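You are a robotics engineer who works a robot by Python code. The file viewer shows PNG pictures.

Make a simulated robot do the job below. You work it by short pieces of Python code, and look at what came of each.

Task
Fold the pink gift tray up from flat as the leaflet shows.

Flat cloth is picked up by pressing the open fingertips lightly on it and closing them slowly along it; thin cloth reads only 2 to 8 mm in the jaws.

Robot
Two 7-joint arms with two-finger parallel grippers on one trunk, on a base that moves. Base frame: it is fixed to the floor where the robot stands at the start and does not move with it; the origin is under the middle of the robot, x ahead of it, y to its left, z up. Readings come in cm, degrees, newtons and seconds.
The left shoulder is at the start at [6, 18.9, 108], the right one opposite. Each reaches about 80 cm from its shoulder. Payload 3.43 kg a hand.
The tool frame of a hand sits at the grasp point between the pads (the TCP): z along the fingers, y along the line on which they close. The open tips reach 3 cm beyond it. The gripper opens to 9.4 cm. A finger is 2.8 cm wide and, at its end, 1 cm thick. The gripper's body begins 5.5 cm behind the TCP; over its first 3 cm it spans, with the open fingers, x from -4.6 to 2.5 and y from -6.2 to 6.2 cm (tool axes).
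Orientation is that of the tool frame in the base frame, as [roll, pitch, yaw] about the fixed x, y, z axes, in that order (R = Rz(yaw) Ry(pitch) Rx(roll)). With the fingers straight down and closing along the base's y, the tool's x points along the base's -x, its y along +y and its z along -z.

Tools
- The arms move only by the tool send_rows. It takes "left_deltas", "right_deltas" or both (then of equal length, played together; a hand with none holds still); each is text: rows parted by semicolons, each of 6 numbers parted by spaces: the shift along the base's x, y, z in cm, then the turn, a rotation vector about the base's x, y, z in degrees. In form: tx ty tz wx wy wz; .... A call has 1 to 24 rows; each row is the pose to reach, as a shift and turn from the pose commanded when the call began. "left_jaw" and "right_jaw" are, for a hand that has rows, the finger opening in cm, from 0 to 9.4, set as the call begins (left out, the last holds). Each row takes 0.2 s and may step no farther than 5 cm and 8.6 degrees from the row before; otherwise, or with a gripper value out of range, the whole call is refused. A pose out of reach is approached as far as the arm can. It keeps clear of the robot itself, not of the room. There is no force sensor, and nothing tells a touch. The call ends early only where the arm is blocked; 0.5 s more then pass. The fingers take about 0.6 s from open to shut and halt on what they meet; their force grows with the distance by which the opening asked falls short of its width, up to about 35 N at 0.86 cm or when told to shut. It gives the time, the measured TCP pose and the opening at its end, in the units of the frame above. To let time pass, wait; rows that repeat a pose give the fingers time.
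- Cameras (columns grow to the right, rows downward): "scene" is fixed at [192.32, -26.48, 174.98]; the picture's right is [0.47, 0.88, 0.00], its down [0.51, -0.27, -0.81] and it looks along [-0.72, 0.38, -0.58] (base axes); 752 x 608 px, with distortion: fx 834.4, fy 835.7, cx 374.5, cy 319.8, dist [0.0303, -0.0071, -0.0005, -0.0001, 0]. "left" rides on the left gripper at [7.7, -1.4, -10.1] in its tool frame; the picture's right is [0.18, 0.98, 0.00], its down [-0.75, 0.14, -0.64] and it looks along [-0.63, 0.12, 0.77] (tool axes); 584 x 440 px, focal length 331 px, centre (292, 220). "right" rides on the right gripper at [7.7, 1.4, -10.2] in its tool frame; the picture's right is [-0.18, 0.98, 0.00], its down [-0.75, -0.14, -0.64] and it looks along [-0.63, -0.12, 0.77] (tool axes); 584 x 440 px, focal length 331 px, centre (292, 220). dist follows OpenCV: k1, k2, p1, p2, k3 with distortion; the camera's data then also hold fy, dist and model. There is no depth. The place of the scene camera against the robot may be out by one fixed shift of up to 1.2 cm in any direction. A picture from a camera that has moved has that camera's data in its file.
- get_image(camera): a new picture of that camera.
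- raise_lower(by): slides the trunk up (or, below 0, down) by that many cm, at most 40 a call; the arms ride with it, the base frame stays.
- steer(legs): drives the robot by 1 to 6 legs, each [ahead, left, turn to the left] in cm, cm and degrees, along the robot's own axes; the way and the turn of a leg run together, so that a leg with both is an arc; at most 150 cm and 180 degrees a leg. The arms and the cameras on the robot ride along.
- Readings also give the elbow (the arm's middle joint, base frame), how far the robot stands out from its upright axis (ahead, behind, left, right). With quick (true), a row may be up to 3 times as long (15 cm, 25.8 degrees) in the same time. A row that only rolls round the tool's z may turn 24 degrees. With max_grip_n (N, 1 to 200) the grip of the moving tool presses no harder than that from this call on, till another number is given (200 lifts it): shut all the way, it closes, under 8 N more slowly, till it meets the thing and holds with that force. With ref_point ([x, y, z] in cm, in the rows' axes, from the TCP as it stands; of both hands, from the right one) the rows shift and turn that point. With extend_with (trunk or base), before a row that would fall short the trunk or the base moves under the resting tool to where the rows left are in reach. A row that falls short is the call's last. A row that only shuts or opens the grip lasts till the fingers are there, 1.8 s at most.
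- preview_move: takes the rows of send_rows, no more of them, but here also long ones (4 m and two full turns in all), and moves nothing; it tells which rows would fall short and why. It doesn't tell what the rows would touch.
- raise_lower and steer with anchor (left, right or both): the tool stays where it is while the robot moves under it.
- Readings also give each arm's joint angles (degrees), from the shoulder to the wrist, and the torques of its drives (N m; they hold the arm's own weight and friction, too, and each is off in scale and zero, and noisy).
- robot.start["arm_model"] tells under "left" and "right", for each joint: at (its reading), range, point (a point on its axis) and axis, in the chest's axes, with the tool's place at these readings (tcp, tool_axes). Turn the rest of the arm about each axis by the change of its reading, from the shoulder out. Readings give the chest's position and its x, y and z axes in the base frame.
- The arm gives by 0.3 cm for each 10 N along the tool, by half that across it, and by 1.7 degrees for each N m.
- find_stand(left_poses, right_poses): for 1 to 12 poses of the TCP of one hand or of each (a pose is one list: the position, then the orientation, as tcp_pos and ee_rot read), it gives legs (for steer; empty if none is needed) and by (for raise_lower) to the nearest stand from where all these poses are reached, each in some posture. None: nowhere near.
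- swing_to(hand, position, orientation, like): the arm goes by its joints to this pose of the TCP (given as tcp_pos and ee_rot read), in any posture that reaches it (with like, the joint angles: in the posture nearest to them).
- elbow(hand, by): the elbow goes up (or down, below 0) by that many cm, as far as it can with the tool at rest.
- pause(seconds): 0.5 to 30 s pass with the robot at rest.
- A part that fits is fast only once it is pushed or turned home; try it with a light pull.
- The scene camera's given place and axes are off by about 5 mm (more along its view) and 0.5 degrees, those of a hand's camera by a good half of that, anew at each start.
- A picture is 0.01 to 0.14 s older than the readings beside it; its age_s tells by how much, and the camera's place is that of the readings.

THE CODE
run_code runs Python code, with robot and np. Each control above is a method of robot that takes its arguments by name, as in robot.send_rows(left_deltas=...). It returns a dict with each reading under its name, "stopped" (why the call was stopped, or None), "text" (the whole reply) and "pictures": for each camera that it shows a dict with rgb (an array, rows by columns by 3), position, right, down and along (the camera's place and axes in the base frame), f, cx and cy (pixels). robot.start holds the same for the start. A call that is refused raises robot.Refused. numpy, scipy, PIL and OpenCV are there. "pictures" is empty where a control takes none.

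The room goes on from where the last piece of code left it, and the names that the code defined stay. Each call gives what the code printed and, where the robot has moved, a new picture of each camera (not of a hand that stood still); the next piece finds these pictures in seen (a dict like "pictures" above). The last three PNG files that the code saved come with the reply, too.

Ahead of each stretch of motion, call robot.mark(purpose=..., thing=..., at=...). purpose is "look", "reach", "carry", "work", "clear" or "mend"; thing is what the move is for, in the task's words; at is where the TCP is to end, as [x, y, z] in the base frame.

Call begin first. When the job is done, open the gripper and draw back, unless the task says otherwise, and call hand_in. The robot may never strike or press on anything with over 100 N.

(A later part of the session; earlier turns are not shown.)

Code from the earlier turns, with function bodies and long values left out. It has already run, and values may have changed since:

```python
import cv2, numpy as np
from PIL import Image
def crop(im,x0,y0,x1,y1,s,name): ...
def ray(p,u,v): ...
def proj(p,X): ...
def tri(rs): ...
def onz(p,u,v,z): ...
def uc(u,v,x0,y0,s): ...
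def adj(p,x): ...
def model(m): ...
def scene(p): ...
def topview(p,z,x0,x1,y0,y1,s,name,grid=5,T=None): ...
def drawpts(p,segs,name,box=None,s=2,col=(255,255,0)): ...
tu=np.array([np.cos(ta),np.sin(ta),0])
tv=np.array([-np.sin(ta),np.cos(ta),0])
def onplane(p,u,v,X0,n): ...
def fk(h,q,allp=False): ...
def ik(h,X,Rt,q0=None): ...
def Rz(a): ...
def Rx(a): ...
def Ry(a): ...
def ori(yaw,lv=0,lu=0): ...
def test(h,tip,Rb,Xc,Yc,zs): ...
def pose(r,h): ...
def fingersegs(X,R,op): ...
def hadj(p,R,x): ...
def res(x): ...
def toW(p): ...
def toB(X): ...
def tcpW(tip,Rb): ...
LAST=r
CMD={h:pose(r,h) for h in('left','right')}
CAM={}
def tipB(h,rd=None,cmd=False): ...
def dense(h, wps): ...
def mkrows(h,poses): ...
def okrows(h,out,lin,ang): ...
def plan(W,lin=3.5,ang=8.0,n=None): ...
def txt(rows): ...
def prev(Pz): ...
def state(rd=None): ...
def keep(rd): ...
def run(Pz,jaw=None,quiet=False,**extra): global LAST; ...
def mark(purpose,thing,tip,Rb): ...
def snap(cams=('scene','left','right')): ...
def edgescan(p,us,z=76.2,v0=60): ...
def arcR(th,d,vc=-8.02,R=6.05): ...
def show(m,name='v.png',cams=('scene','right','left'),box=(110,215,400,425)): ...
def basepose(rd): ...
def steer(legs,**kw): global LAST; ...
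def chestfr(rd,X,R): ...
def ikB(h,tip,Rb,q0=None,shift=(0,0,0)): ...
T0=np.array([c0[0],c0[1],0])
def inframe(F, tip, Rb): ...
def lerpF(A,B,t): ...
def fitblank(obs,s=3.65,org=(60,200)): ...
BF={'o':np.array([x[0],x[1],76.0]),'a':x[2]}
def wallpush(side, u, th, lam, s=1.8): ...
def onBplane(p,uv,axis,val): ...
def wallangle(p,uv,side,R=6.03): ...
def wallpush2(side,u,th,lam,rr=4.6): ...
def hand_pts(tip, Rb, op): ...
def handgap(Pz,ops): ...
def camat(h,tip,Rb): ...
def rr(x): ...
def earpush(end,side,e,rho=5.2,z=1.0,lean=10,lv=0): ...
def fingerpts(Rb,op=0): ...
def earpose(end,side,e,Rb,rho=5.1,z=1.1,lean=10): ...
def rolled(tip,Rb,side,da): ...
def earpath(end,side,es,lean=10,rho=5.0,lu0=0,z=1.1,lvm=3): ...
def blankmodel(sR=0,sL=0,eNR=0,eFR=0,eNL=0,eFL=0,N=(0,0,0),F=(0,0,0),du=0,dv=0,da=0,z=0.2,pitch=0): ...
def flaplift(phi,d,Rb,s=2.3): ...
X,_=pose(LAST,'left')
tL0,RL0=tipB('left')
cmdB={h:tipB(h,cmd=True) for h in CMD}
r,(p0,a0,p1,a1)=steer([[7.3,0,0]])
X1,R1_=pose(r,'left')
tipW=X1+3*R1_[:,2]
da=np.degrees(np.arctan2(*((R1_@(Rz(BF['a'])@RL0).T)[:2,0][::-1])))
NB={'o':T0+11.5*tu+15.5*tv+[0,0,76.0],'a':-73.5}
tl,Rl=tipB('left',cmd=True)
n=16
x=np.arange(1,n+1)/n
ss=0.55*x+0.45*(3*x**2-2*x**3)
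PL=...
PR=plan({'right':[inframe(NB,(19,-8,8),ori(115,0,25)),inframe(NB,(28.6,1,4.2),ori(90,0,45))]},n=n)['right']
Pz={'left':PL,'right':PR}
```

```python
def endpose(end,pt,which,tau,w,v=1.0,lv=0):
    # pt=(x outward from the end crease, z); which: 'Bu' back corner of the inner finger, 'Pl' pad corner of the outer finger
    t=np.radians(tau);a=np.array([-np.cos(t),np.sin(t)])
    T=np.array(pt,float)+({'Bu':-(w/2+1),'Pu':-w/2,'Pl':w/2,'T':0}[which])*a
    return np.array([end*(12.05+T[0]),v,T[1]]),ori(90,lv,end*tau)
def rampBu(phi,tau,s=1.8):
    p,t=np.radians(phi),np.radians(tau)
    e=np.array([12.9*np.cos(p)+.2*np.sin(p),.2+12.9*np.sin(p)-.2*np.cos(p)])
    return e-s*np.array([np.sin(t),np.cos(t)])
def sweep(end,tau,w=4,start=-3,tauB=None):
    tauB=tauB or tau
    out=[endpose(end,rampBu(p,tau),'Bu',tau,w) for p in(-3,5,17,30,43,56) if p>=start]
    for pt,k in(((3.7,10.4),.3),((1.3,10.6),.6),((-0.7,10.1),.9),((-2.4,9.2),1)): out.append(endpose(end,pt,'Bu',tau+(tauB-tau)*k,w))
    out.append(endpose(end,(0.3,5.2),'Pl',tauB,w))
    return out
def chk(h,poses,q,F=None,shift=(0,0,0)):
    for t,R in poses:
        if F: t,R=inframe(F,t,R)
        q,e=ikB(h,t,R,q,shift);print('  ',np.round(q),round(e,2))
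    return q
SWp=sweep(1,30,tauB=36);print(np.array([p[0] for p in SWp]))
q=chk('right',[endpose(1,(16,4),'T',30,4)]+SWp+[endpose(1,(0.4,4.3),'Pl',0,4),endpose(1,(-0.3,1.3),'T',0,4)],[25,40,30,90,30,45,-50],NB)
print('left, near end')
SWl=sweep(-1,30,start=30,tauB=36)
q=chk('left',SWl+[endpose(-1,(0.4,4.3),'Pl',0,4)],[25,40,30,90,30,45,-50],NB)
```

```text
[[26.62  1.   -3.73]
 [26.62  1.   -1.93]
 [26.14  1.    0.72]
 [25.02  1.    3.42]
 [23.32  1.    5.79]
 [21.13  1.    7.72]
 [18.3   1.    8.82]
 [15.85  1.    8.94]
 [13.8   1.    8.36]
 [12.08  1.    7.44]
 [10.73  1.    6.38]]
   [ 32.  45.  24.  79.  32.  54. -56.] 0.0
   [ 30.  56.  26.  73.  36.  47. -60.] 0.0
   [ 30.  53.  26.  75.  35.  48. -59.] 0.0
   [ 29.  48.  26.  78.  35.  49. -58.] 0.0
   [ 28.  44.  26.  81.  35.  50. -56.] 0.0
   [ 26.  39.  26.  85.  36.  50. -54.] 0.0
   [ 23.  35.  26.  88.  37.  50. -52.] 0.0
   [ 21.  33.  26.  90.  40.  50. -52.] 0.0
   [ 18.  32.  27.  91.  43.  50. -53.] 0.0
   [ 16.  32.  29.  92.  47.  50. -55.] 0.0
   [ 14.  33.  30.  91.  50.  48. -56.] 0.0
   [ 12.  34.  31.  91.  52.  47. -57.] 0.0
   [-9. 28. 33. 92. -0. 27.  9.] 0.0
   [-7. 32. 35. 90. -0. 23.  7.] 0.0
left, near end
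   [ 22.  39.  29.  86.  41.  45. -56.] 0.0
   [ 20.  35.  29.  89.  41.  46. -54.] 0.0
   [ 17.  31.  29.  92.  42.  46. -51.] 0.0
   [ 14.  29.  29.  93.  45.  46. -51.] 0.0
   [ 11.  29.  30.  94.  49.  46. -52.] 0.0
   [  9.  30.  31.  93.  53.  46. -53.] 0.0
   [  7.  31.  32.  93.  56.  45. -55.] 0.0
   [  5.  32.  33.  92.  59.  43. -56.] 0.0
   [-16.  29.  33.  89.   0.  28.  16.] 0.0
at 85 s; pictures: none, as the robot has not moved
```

```python
PR=plan({'right':[inframe(NB,(19,-8,7.5),ori(115,0,16)),inframe(NB,(28.6,1,3.0),ori(90,0,26))]},n=n)['right']
Pz={'left':PL,'right':PR};prev(Pz);print([okrows(h,mkrows(h,Pz[h])[1],5,8.6) for h in Pz])
mark('carry','pink gift tray: turn its flat end over the table edge',*PL[-1])
r=run(Pz,jaw={'right':4.0},quiet=True);BF=dict(NB);state();print(r['left_joint torques'])
snap();show(blankmodel(sR=75,eNR=82,eFR=83,sL=90,eFL=82,eNL=82,N=(40,2,2)),box=(30,220,350,430))
```

```text
16 rows; every row is in reach
[True, True]
left tip [-0.19  7.53  1.83] err [ 0.31 -0.22 -0.07] rot err [ 0.2  -0.1  -0.21] open 0.62 q [-26.0, 63.8, -4.7, 81.7, -2.3, 39.8, -62.0]
right tip [28.89  0.86  3.21] err [ 0.29 -0.14  0.21] rot err [ 0.4 -0.  -0.3] open 4.02 q [30.9, 42.6, 28.2, 77.4, 29.7, 49.6, -54.2]
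[-0.39, -16.78, -9.99, -3.95, -0.12, 0.15, -0.05]
at 90 s; pictures: scene, right, left, v.png
```

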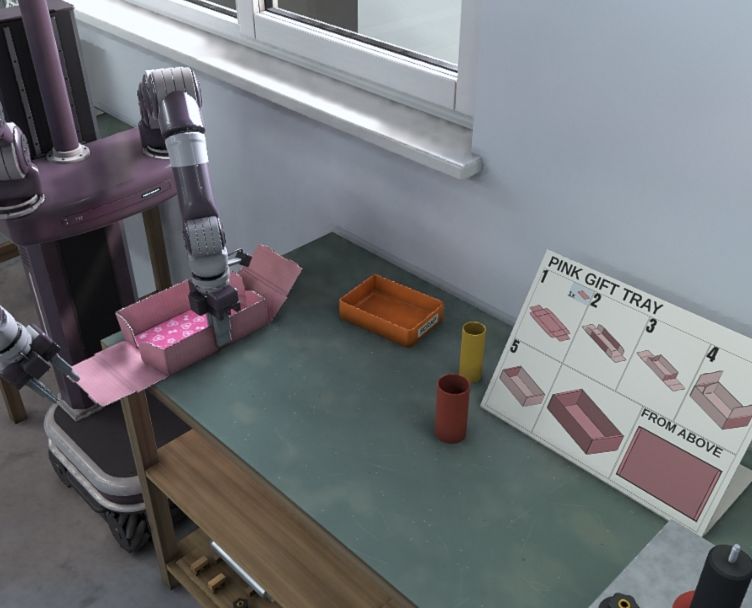

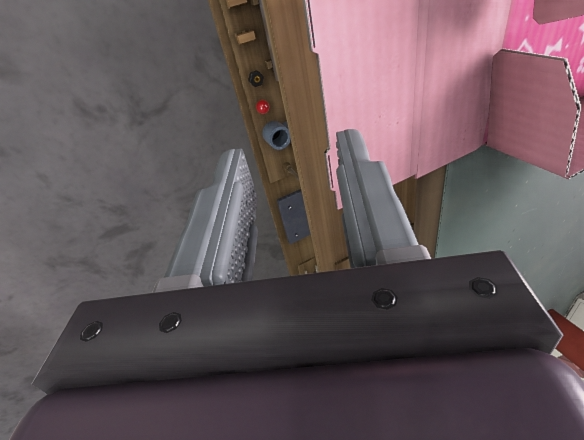

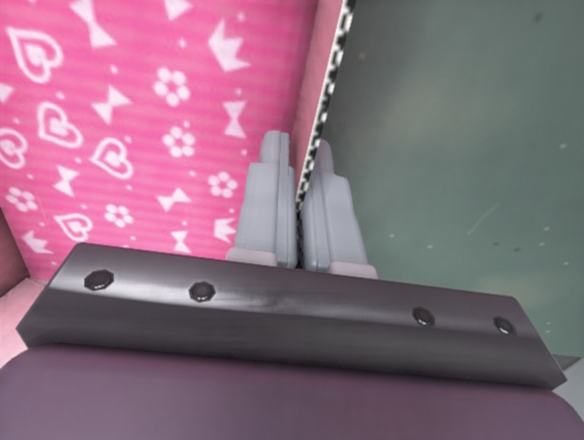

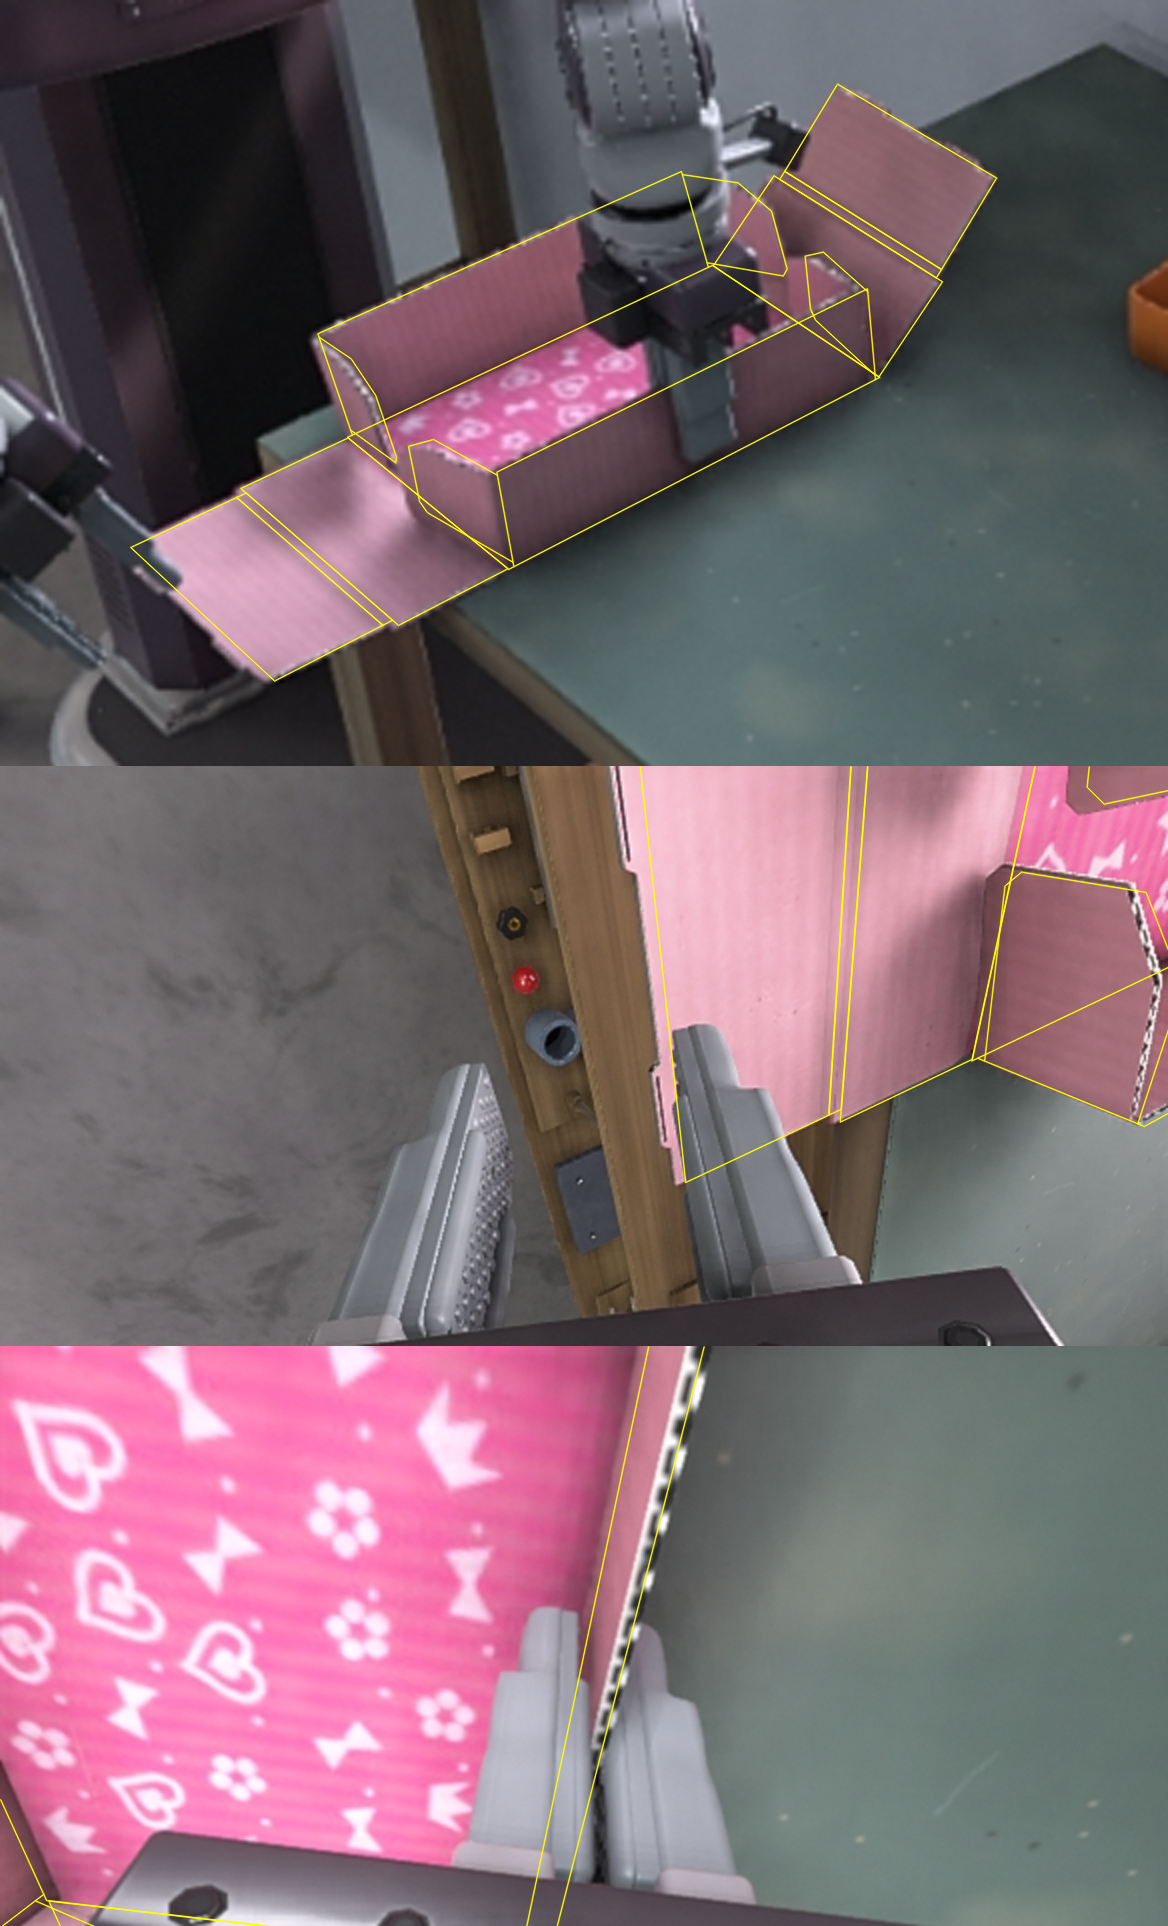

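```python
sh=Rz(BF['a'])@np.array([0.28,-0.15,0]);BF['o']=BF['o']+sh
for h in CMD: CMD[h]=(CMD[h][0]+sh,CMD[h][1])
CMD['right']=(CMD['right'][0]+[0,0,.1],CMD['right'][1])
SWp=sweep(1,30,tauB=36)
AP=plan({'right':[endpose(1,(16.8,-0.5),'T',28,4),endpose(1,(15.9,-3.3),'T',30,4),SWp[0]]},lin=2.6)['right']
PR=AP+SWp[1:];Pz={'right':PR};prev(Pz);print(handgap(Pz,{'left':.6,'right':4}),okrows('right',mkrows('right',PR)[1],5,8.6))
mark('work','pink gift tray: fold the far end wall up',*PR[-1])
r=run(Pz);print(r['left_joint torques'],r['right_joint torques'])
snap();show(blankmodel(sR=78,eNR=82,eFR=90,sL=90,eFL=90,eNL=82,N=(40,2,2),F=(90,35,35)),box=(70,220,330,400))
```

```text
14 rows; every row is in reach
[23.3 23.9 23.8 22.5 22.2 21.  19.1 17.  14.6 11.9  9.6  7.8  6.4  5.6] True
t 92.9
left tip [-0.73  7.71  1.8 ] err [-0.23 -0.04 -0.1 ] rot err [-0.  -0.1 -0.5] open 0.62 q [-25.9, 63.8, -4.8, 81.6, -2.3, 39.9, -62.5]
right tip [10.85  0.97  6.72] err [ 0.12 -0.03  0.34] rot err [ 0.3  0.1 -0.3] open 3.94 q [12.8, 30.9, 35.5, 88.4, 51.6, 47.3, -56.3]
[-4.11, -17.56, -10.67, -4.74, 0.88, -0.13, 0.42] [-2.54, -9.71, -6.37, -2.42, 0.73, 0.72, -0.04]
at 93 s; pictures: scene, right, v.png
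```

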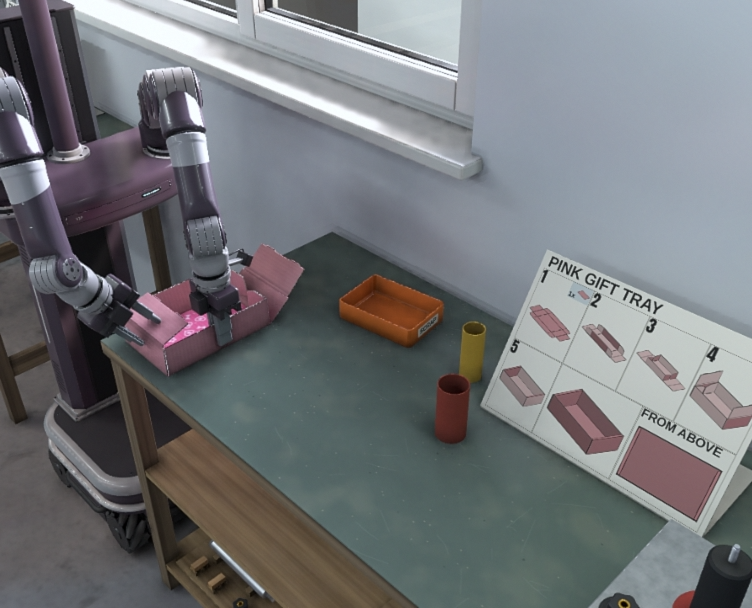

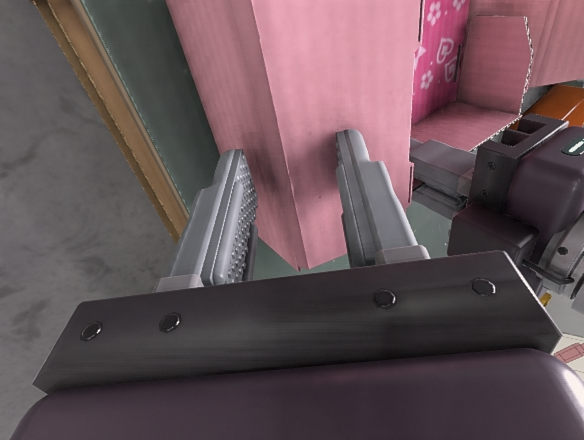

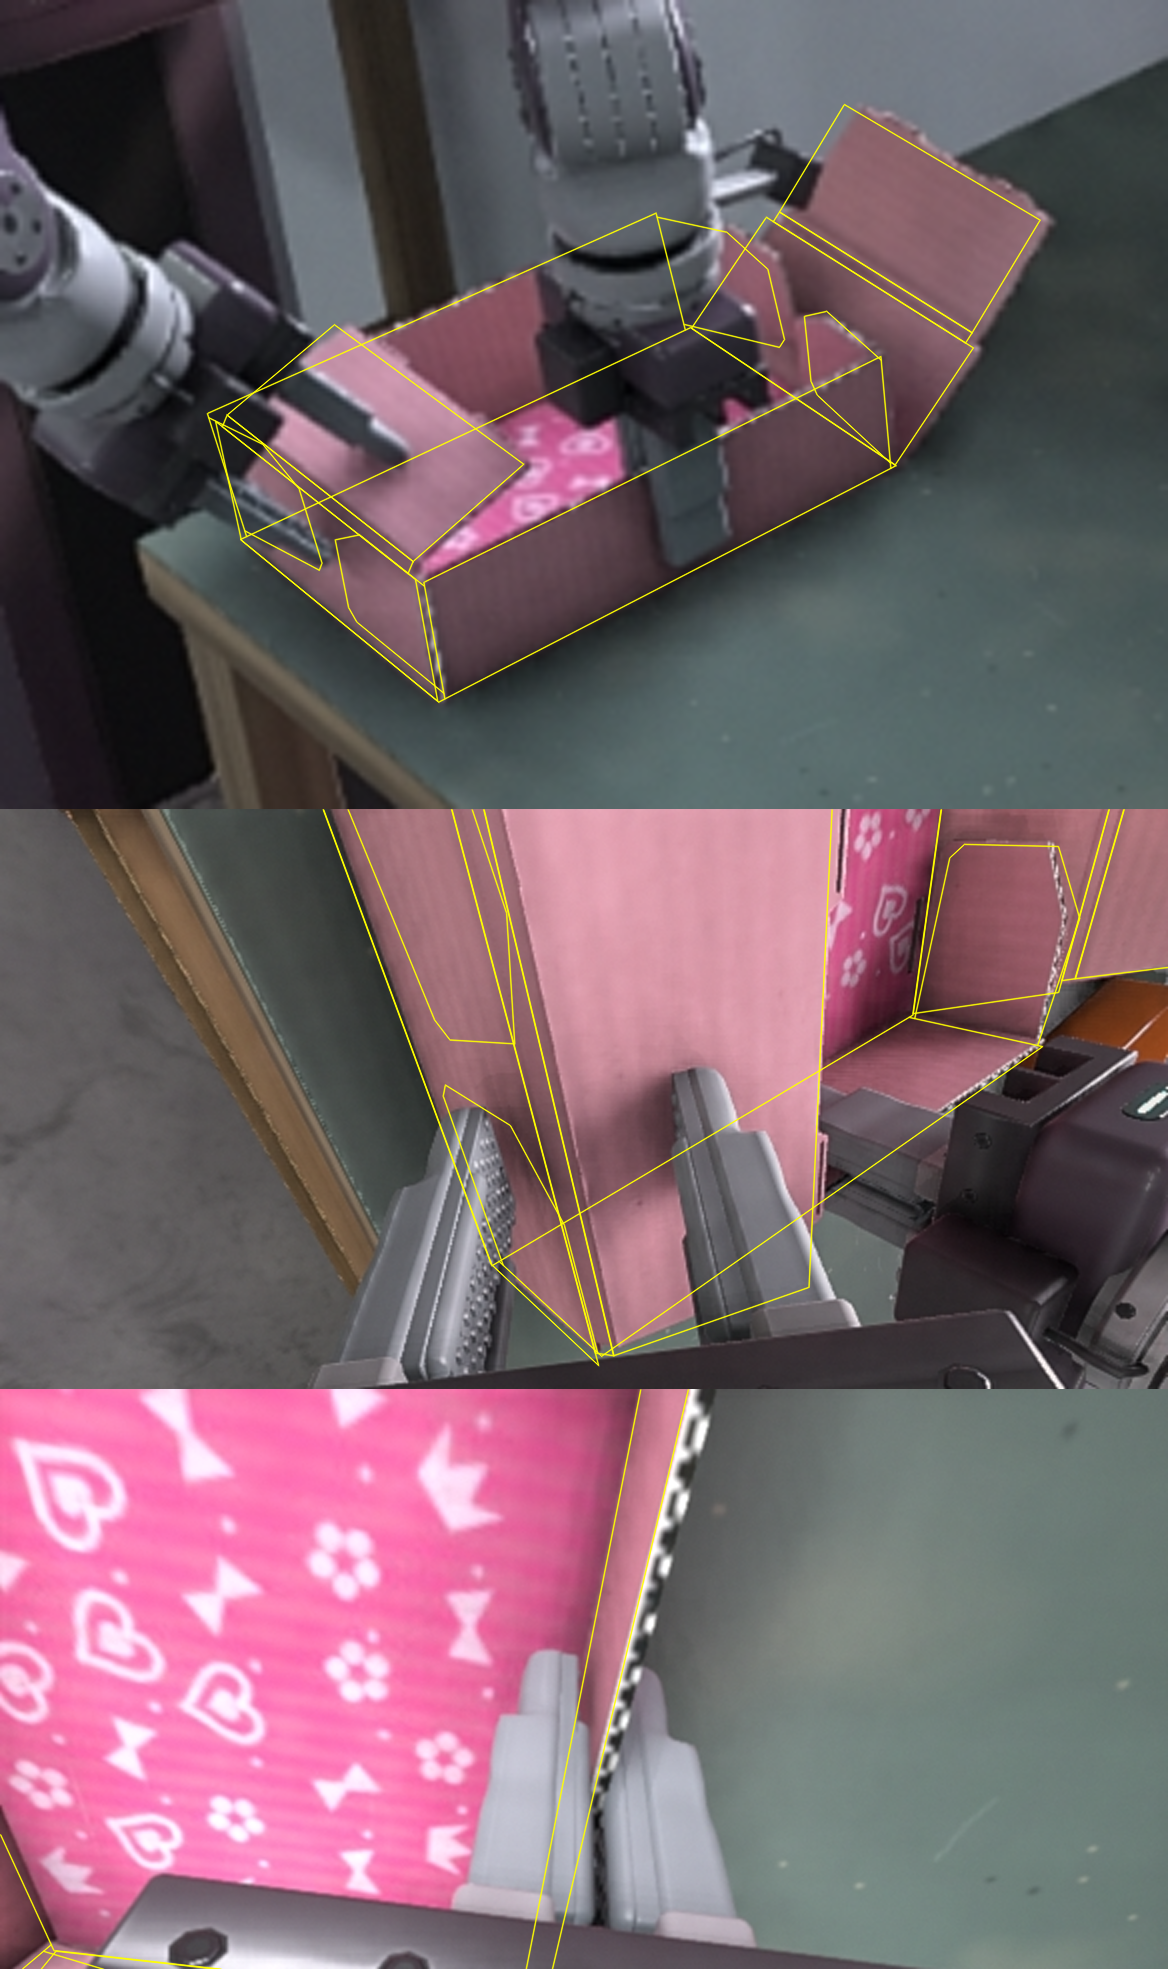

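```python
def rightwall():
    p=CAM['scene'];g=p['rgb'].astype(float);out=[]
    m=lambda th:proj(p,toW([[u,-7.82-6.1*np.cos(np.radians(th)),.2+6.1*np.sin(np.radians(th))] for u in np.linspace(2.5,6.5,12)]))
    for th in range(68,96,2):
        uv=m(th).astype(np.float32);c=cv2.remap(g.astype(np.float32),uv[None,:,0],uv[None,:,1],cv2.INTER_LINEAR)[0].mean(0)
        out.append((th,int(c[0]),int(c[1])))
    return out
print(rightwall())
Image.fromarray(cv2.resize(CAM['scene']['rgb'][265:385,100:260],None,fx=9,fy=9,interpolation=cv2.INTER_CUBIC)).save('f2.png')
```

```text
[(68, 158, 122), (70, 161, 124), (72, 163, 125), (74, 166, 127), (76, 172, 131), (78, 176, 133), (80, 178, 134), (82, 178, 133), (84, 177, 130), (86, 177, 130), (88, 178, 130), (90, 179, 130), (92, 178, 130), (94, 179, 130)]
at 93 s; pictures: f2.png
```

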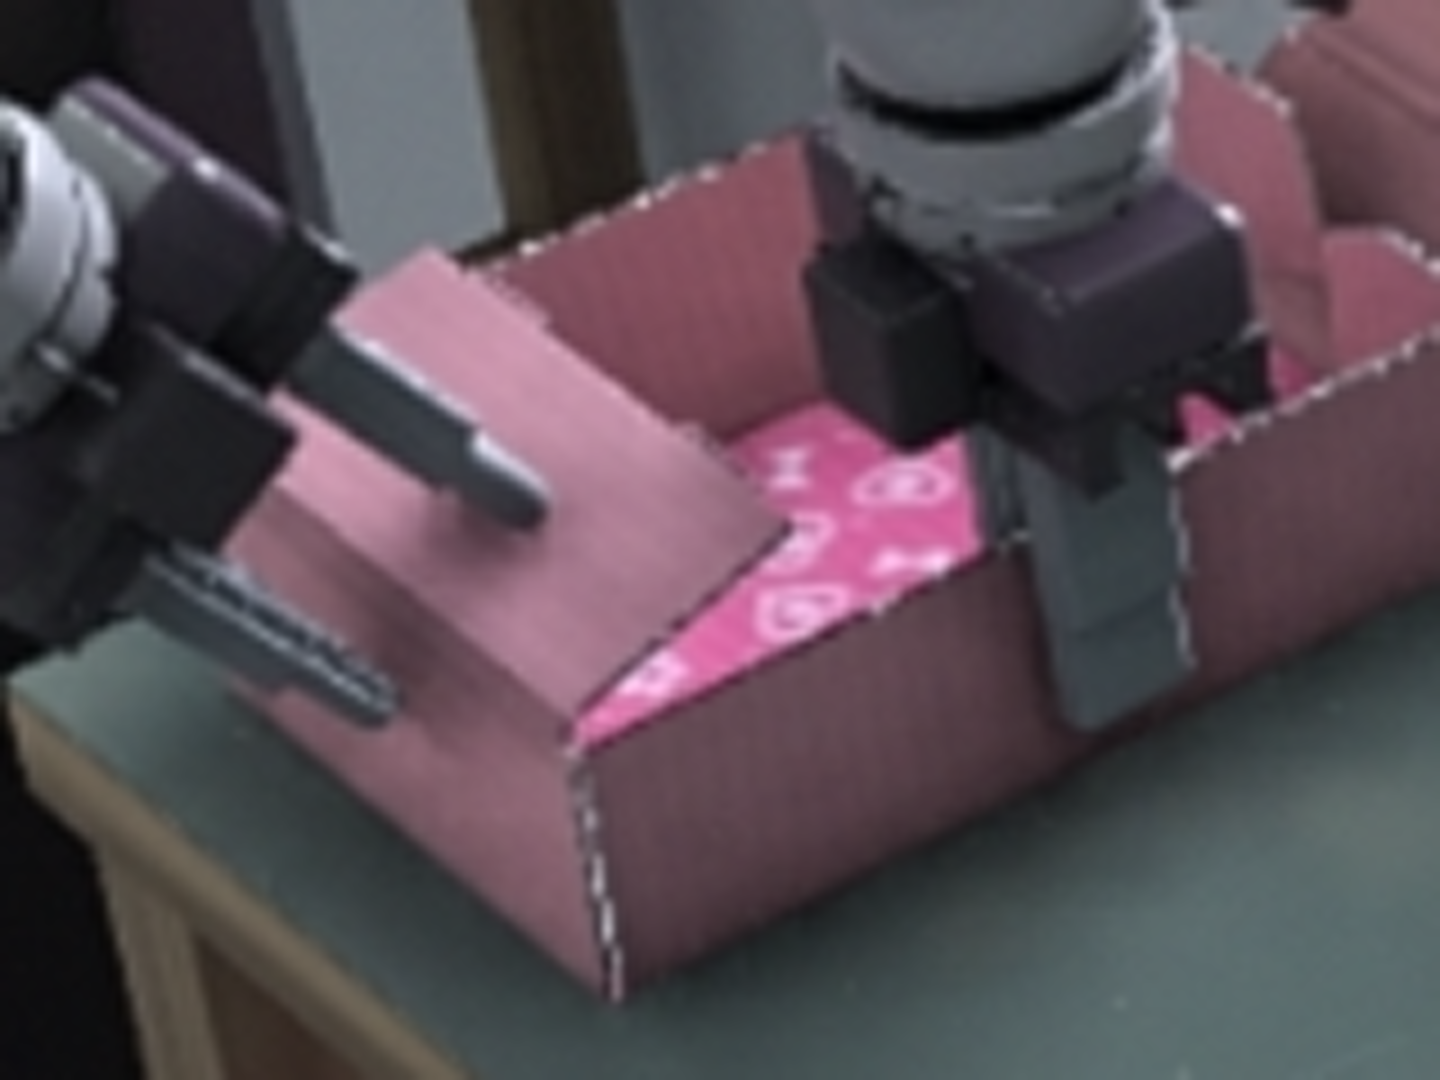

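```python
PR=[endpose(1,(x,z),'Pl',t,4) for x,z,t in((.35,5.1,31),(.4,4.95,24),(.45,4.75,17),(.48,4.55,10),(.5,4.35,4),(.5,4.2,0))]
Pz={'right':PR};prev(Pz);print(handgap(Pz,{'left':.6,'right':4}))
mark('work','pink gift tray: roll the far inner wall down',*PR[-1])
r=run(Pz);print(r['left_joint torques'],r['right_joint torques'])
snap();show(blankmodel(sR=78,eNR=82,eFR=90,sL=90,eFL=90,eNL=82,N=(40,2,2),F=(90,62,62),du=-.2),box=(70,220,330,400),cams=('scene','right'))
```

```text
6 rows; every row is in reach
[5.9 5.6 4.5 3.6 2.7 2. ]
STOPPED stopped in row 6 (right hand): the arm was blocked; the commanded pose is now the measured one
time: 94.4
left_tcp_pos: [63.81, 6.99, 80.78]
left_ee_rot: [180.0, -1.6, 105.9]
left_opening: 0.62
left_joint angles: [-25.8, 64.1, -4.9, 81.1, -2.2, 40.4, -62.8]
left_joint torques: [0.5, -16.14, -8.88, -3.32, 0.15, -0.12, -0.17]
left_elbow: [43.9, 9.91, 119.87]
right_tcp_pos: [60.7, -6.15, 85.62]
right_ee_rot: [171.6, -0.1, -163.0]
right_opening: 3.93
right_joint angles: [-2.9, 28.7, 25.5, 98.0, 17.6, 28.5, -13.4]
right_joint torques: [0.21, -10.15, -7.45, -3.29, 0.05, -0.39, 0.05]
right_elbow: [46.76, -14.53, 128.24]
right joints allow a turn about the tool's z of: [180.0, -160.0]
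trunk travel left (down, up): [-65.3, 33.7]
robot x, y, heading: [14.54, -5.31, 16.3]
stands out: [56.2, 26.1, 27.6, 25.8]
chest position: [14.47, -5.09, 107.9]
chest axes: [[0.9601, 0.2798, -0.0017], [-0.2798, 0.9601, 0.0008], [0.0019, -0.0003, 1.0]]
stopped in row 6 (right hand): the arm was blocked; the commanded pose is now the measured one
t 94.4
left tip [-0.77  7.88  1.78] err [-0.27  0.13 -0.12] rot err [-0.  -0.1 -0.6] open 0.62 q [-25.8, 64.1, -4.9, 81.1, -2.2, 40.4, -62.8]
right tip [10.6   1.16  6.65] err [0.05 0.16 2.45] rot err [-0.14  8.4   0.49] open 3.93 q [-2.9, 28.7, 25.5, 98.0, 17.6, 28.5, -13.4]
[0.5, -16.14, -8.88, -3.32, 0.15, -0.12, -0.17] [0.21, -10.15, -7.45, -3.29, 0.05, -0.39, 0.05]
at 95 s; pictures: scene, right, v.png
```

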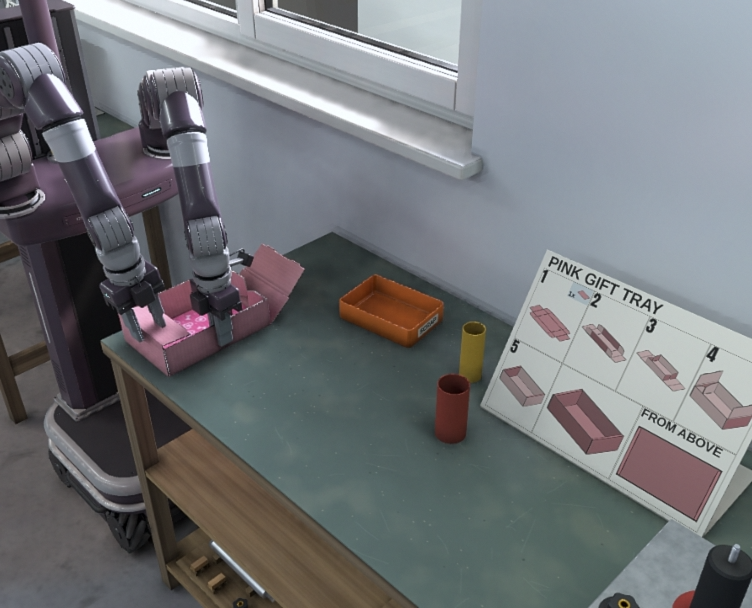

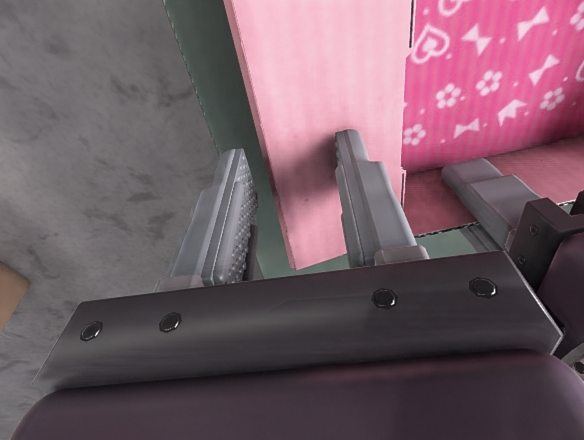

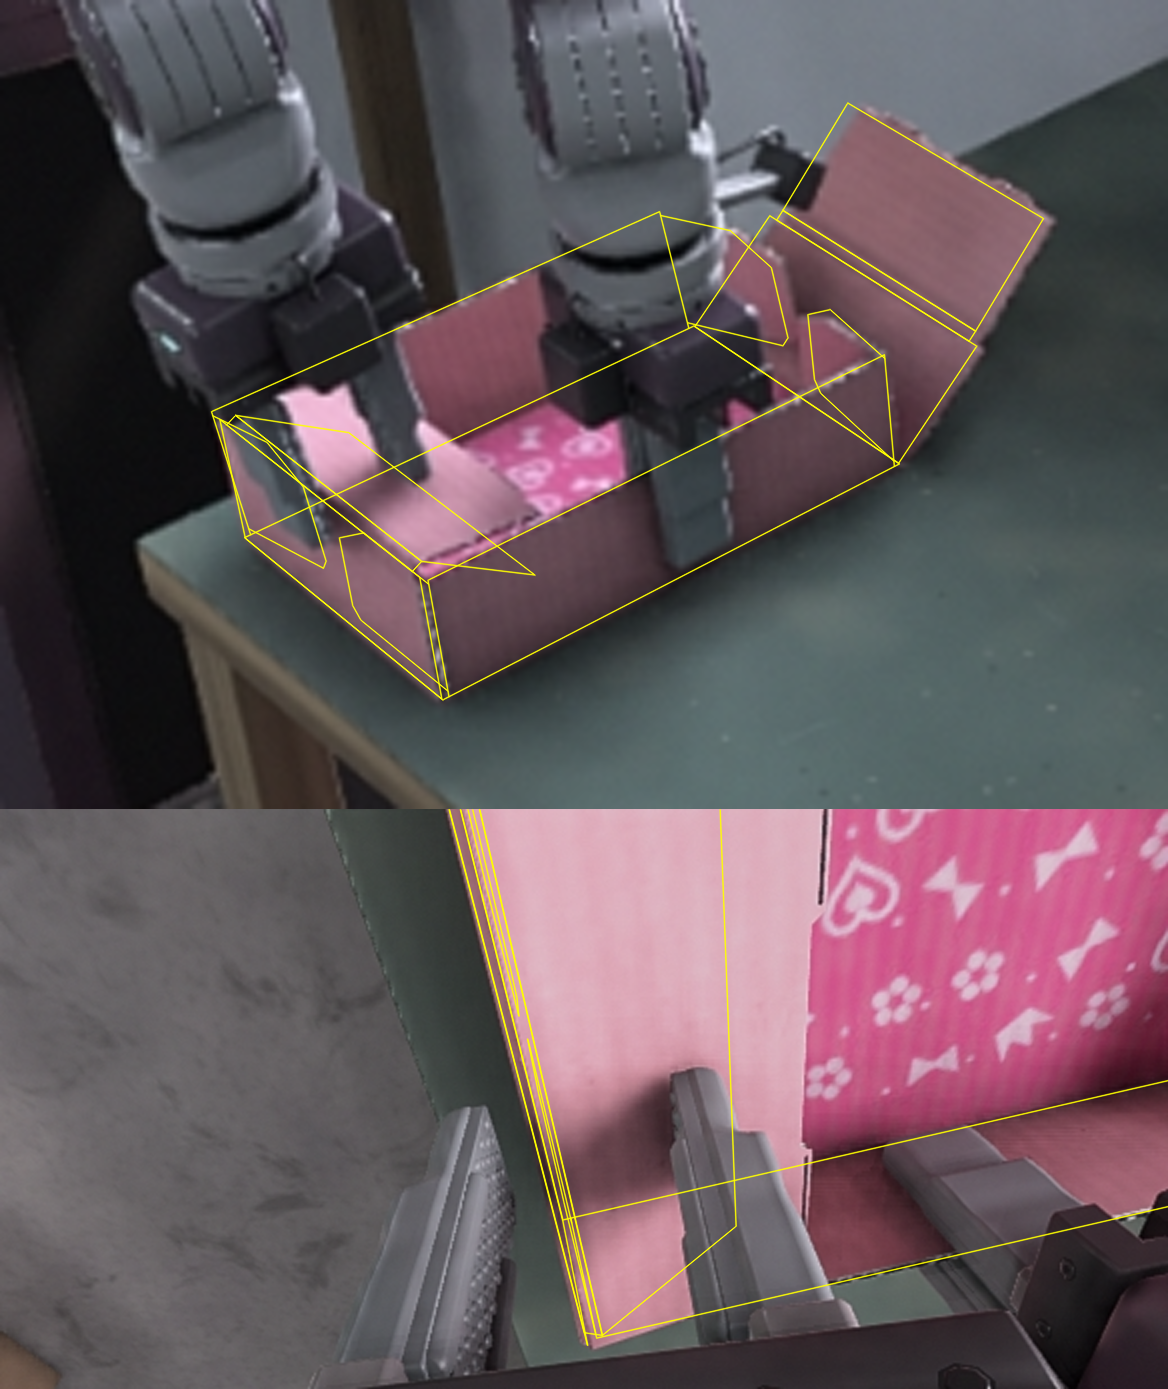

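```python
for h in CMD: CMD[h]=pose(LAST,h)
BF['o']=toW((-0.3,0.08,0));state()
W=[((-0.8,7.9,5.0),ori(0)),((-1.2,6.0,8.6),ori(0)),((-1.8,-1,9.4),ori(0)),((-2,-7.2,8.6),ori(0)),((-2,-8.3,5.5),ori(0)),((-2,-7.95,1.9),ori(0))]
Pz=plan({'left':W},lin=3.8);prev(Pz);print(handgap(Pz,{'left':4.4,'right':4}));print(np.array([p[0] for p in Pz['left']]))
```

```text
left tip [-0.47  7.8   1.78] err [0. 0. 0.] rot err [0. 0. 0.] open 0.62 q [-25.8, 64.1, -4.9, 81.1, -2.2, 40.4, -62.8]
right tip [10.9   1.08  6.65] err [0. 0. 0.] rot err [0. 0. 0.] open 3.93 q [-2.9, 28.7, 25.5, 98.0, 17.6, 28.5, -13.4]
10 rows; every row is in reach
[3.9 4.  3.8 4.1 4.4 4.6 5.9 6.6 6.2 5.9]
[[-0.67  7.89  3.77]
 [-0.92  7.65  6.27]
 [-1.2   5.99  8.6 ]
 [-1.51  3.23  9.15]
 [-1.77 -0.37  9.39]
 [-1.92 -3.98  9.25]
 [-2.   -6.96  8.7 ]
 [-2.   -8.2   6.41]
 [-2.   -8.27  3.88]
 [-2.   -7.95  1.9 ]]
at 95 s; pictures: scene
```

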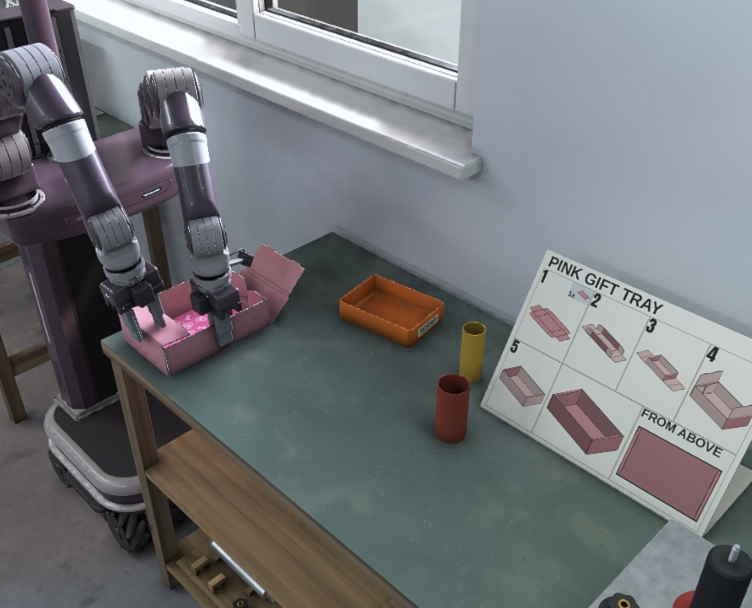

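```python
mark('mend','pink gift tray: set the right long wall upright so its ear goes under the rim',*Pz['left'][-1])
r=run(Pz,jaw={'left':4.4});print(r['left_joint torques'],r['right_joint torques'])
snap();show(blankmodel(sR=75,eNR=82,eFR=90,sL=84,eFL=90,eNL=82,N=(40,2,2),F=(90,45,45)),box=(70,220,330,400))
```

```text
t 97.0
left tip [-2.03 -8.12  1.79] err [-0.03 -0.17 -0.11] rot err [ 0.  -0.1  0.2] open 4.46 q [-34.2, 42.3, 9.2, 115.3, 0.4, 13.1, -55.7]
right tip [10.94  1.07  6.61] err [ 0.04 -0.01 -0.04] rot err [ 0.1 -0.1 -0.1] open 3.92 q [-3.0, 28.8, 25.7, 98.1, 17.4, 28.1, -13.2]
[-0.52, -13.09, -7.4, -1.72, -0.09, -0.07, 0.02] [0.34, -10.79, -7.09, -2.64, 0.04, 0.02, -0.06]
at 97 s; pictures: scene, left, v.png
```

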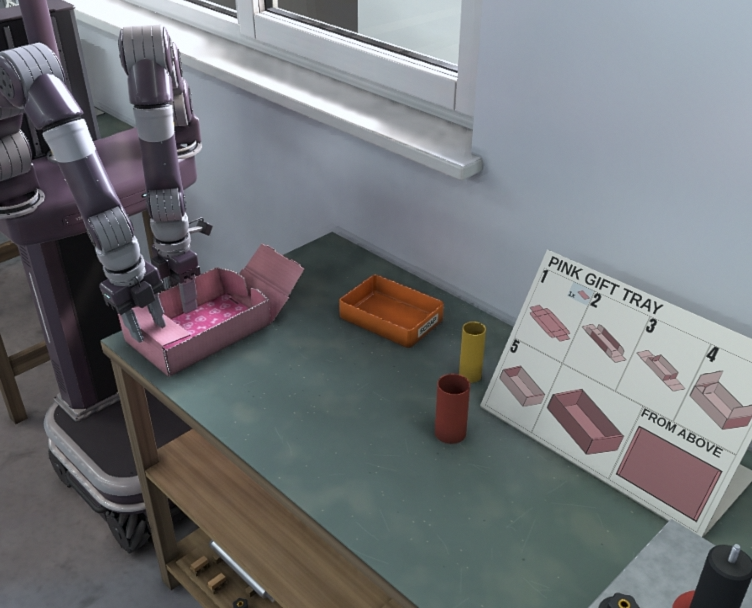

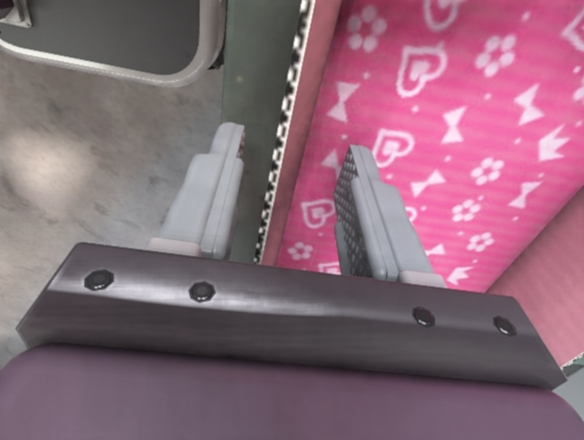

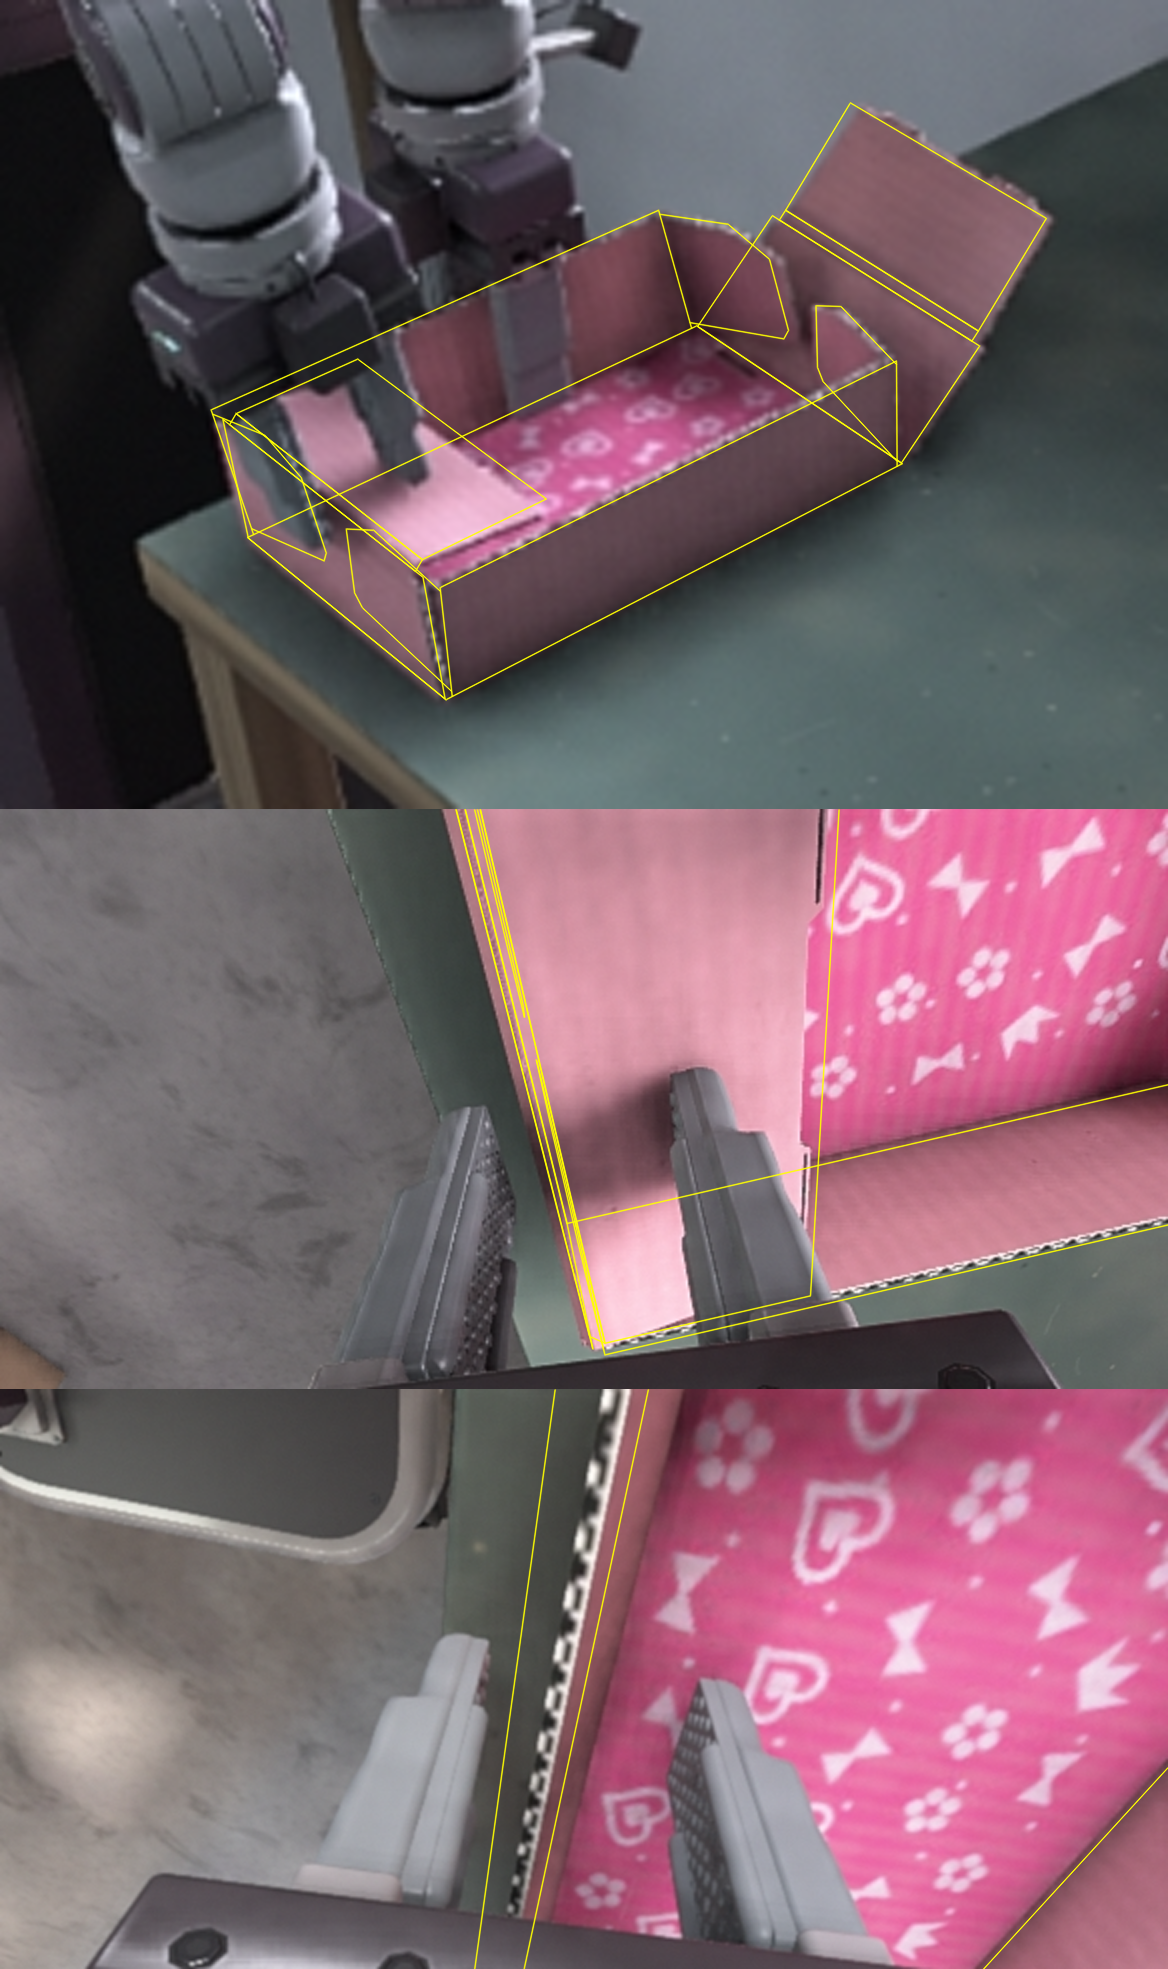

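```python
p=CAM['left']
for uv in((340,0),(310,125),(277,262)): print('foot',toB(onz(p,*uv,76.2)))
for uv in((307,0),(284,120),(259,258)): print('top',toB(onz(p,*uv,76+6.2)))
print('left foot',toB(onz(p,584,193,76.2)),toB(onz(p,495,287,76.2)))
p=CAM['right']
for uv in((404,175.5),(583,134)): print('left foot by right cam',toB(onz(p,*uv,76.2)))
for uv in((417,242),(583,205.5)): print('left top by right cam',toB(onz(p,*uv,76+6.25)))
```

```text
foot [-8.1  -7.23  0.2 ]
foot [-3.17 -7.23  0.2 ]
foot [ 6.23 -7.22  0.2 ]
top [-8.46 -8.76  6.2 ]
top [-5.7  -8.77  6.2 ]
top [-0.25 -8.75  6.2 ]
left foot [-2.26  8.04  0.2 ] [5.8  7.91 0.2 ]
left foot by right cam [2.91 7.52 0.2 ]
left foot by right cam [-10.51   7.5    0.2 ]
left top by right cam [4.59 8.14 6.25]
left top by right cam [-5.72  8.29  6.25]
at 97 s; pictures: none, as the robot has not moved
```

```python
r=run({'left':[((-1.2,-7.6,1.9),ori(0)),((-0.6,-7.43,1.9),ori(0))]},quiet=True)
r=run({'left':[((-0.6,-7.43,1.9),ori(0))]},jaw={'left':0})
print(r['left_joint torques'],r['right_joint torques'])
snap();show(blankmodel(sR=90,eNR=82,eFR=90,sL=85,eFL=90,eNL=82,N=(40,2,2),F=(90,48,48)),box=(70,220,330,400))
```

```text
t 98.4
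left tip [-0.52 -7.63  1.96] err [ 0.08 -0.2   0.06] rot err [ 0.  -0.2  0.1] open 0.66 q [-35.5, 43.4, 8.3, 112.7, 0.5, 15.3, -54.7]
right tip [11.14  1.03  6.58] err [ 0.24 -0.05 -0.07] rot err [ 0.1 -0.2 -0.2] open 3.93 q [-2.9, 28.8, 25.7, 98.1, 17.4, 28.0, -13.2]
[-0.42, -12.72, -7.45, -1.85, -0.07, 0.0, 0.1] [0.03, -11.15, -7.69, -2.89, -0.04, 0.02, 0.03]
at 98 s; pictures: scene, left, v.png
```

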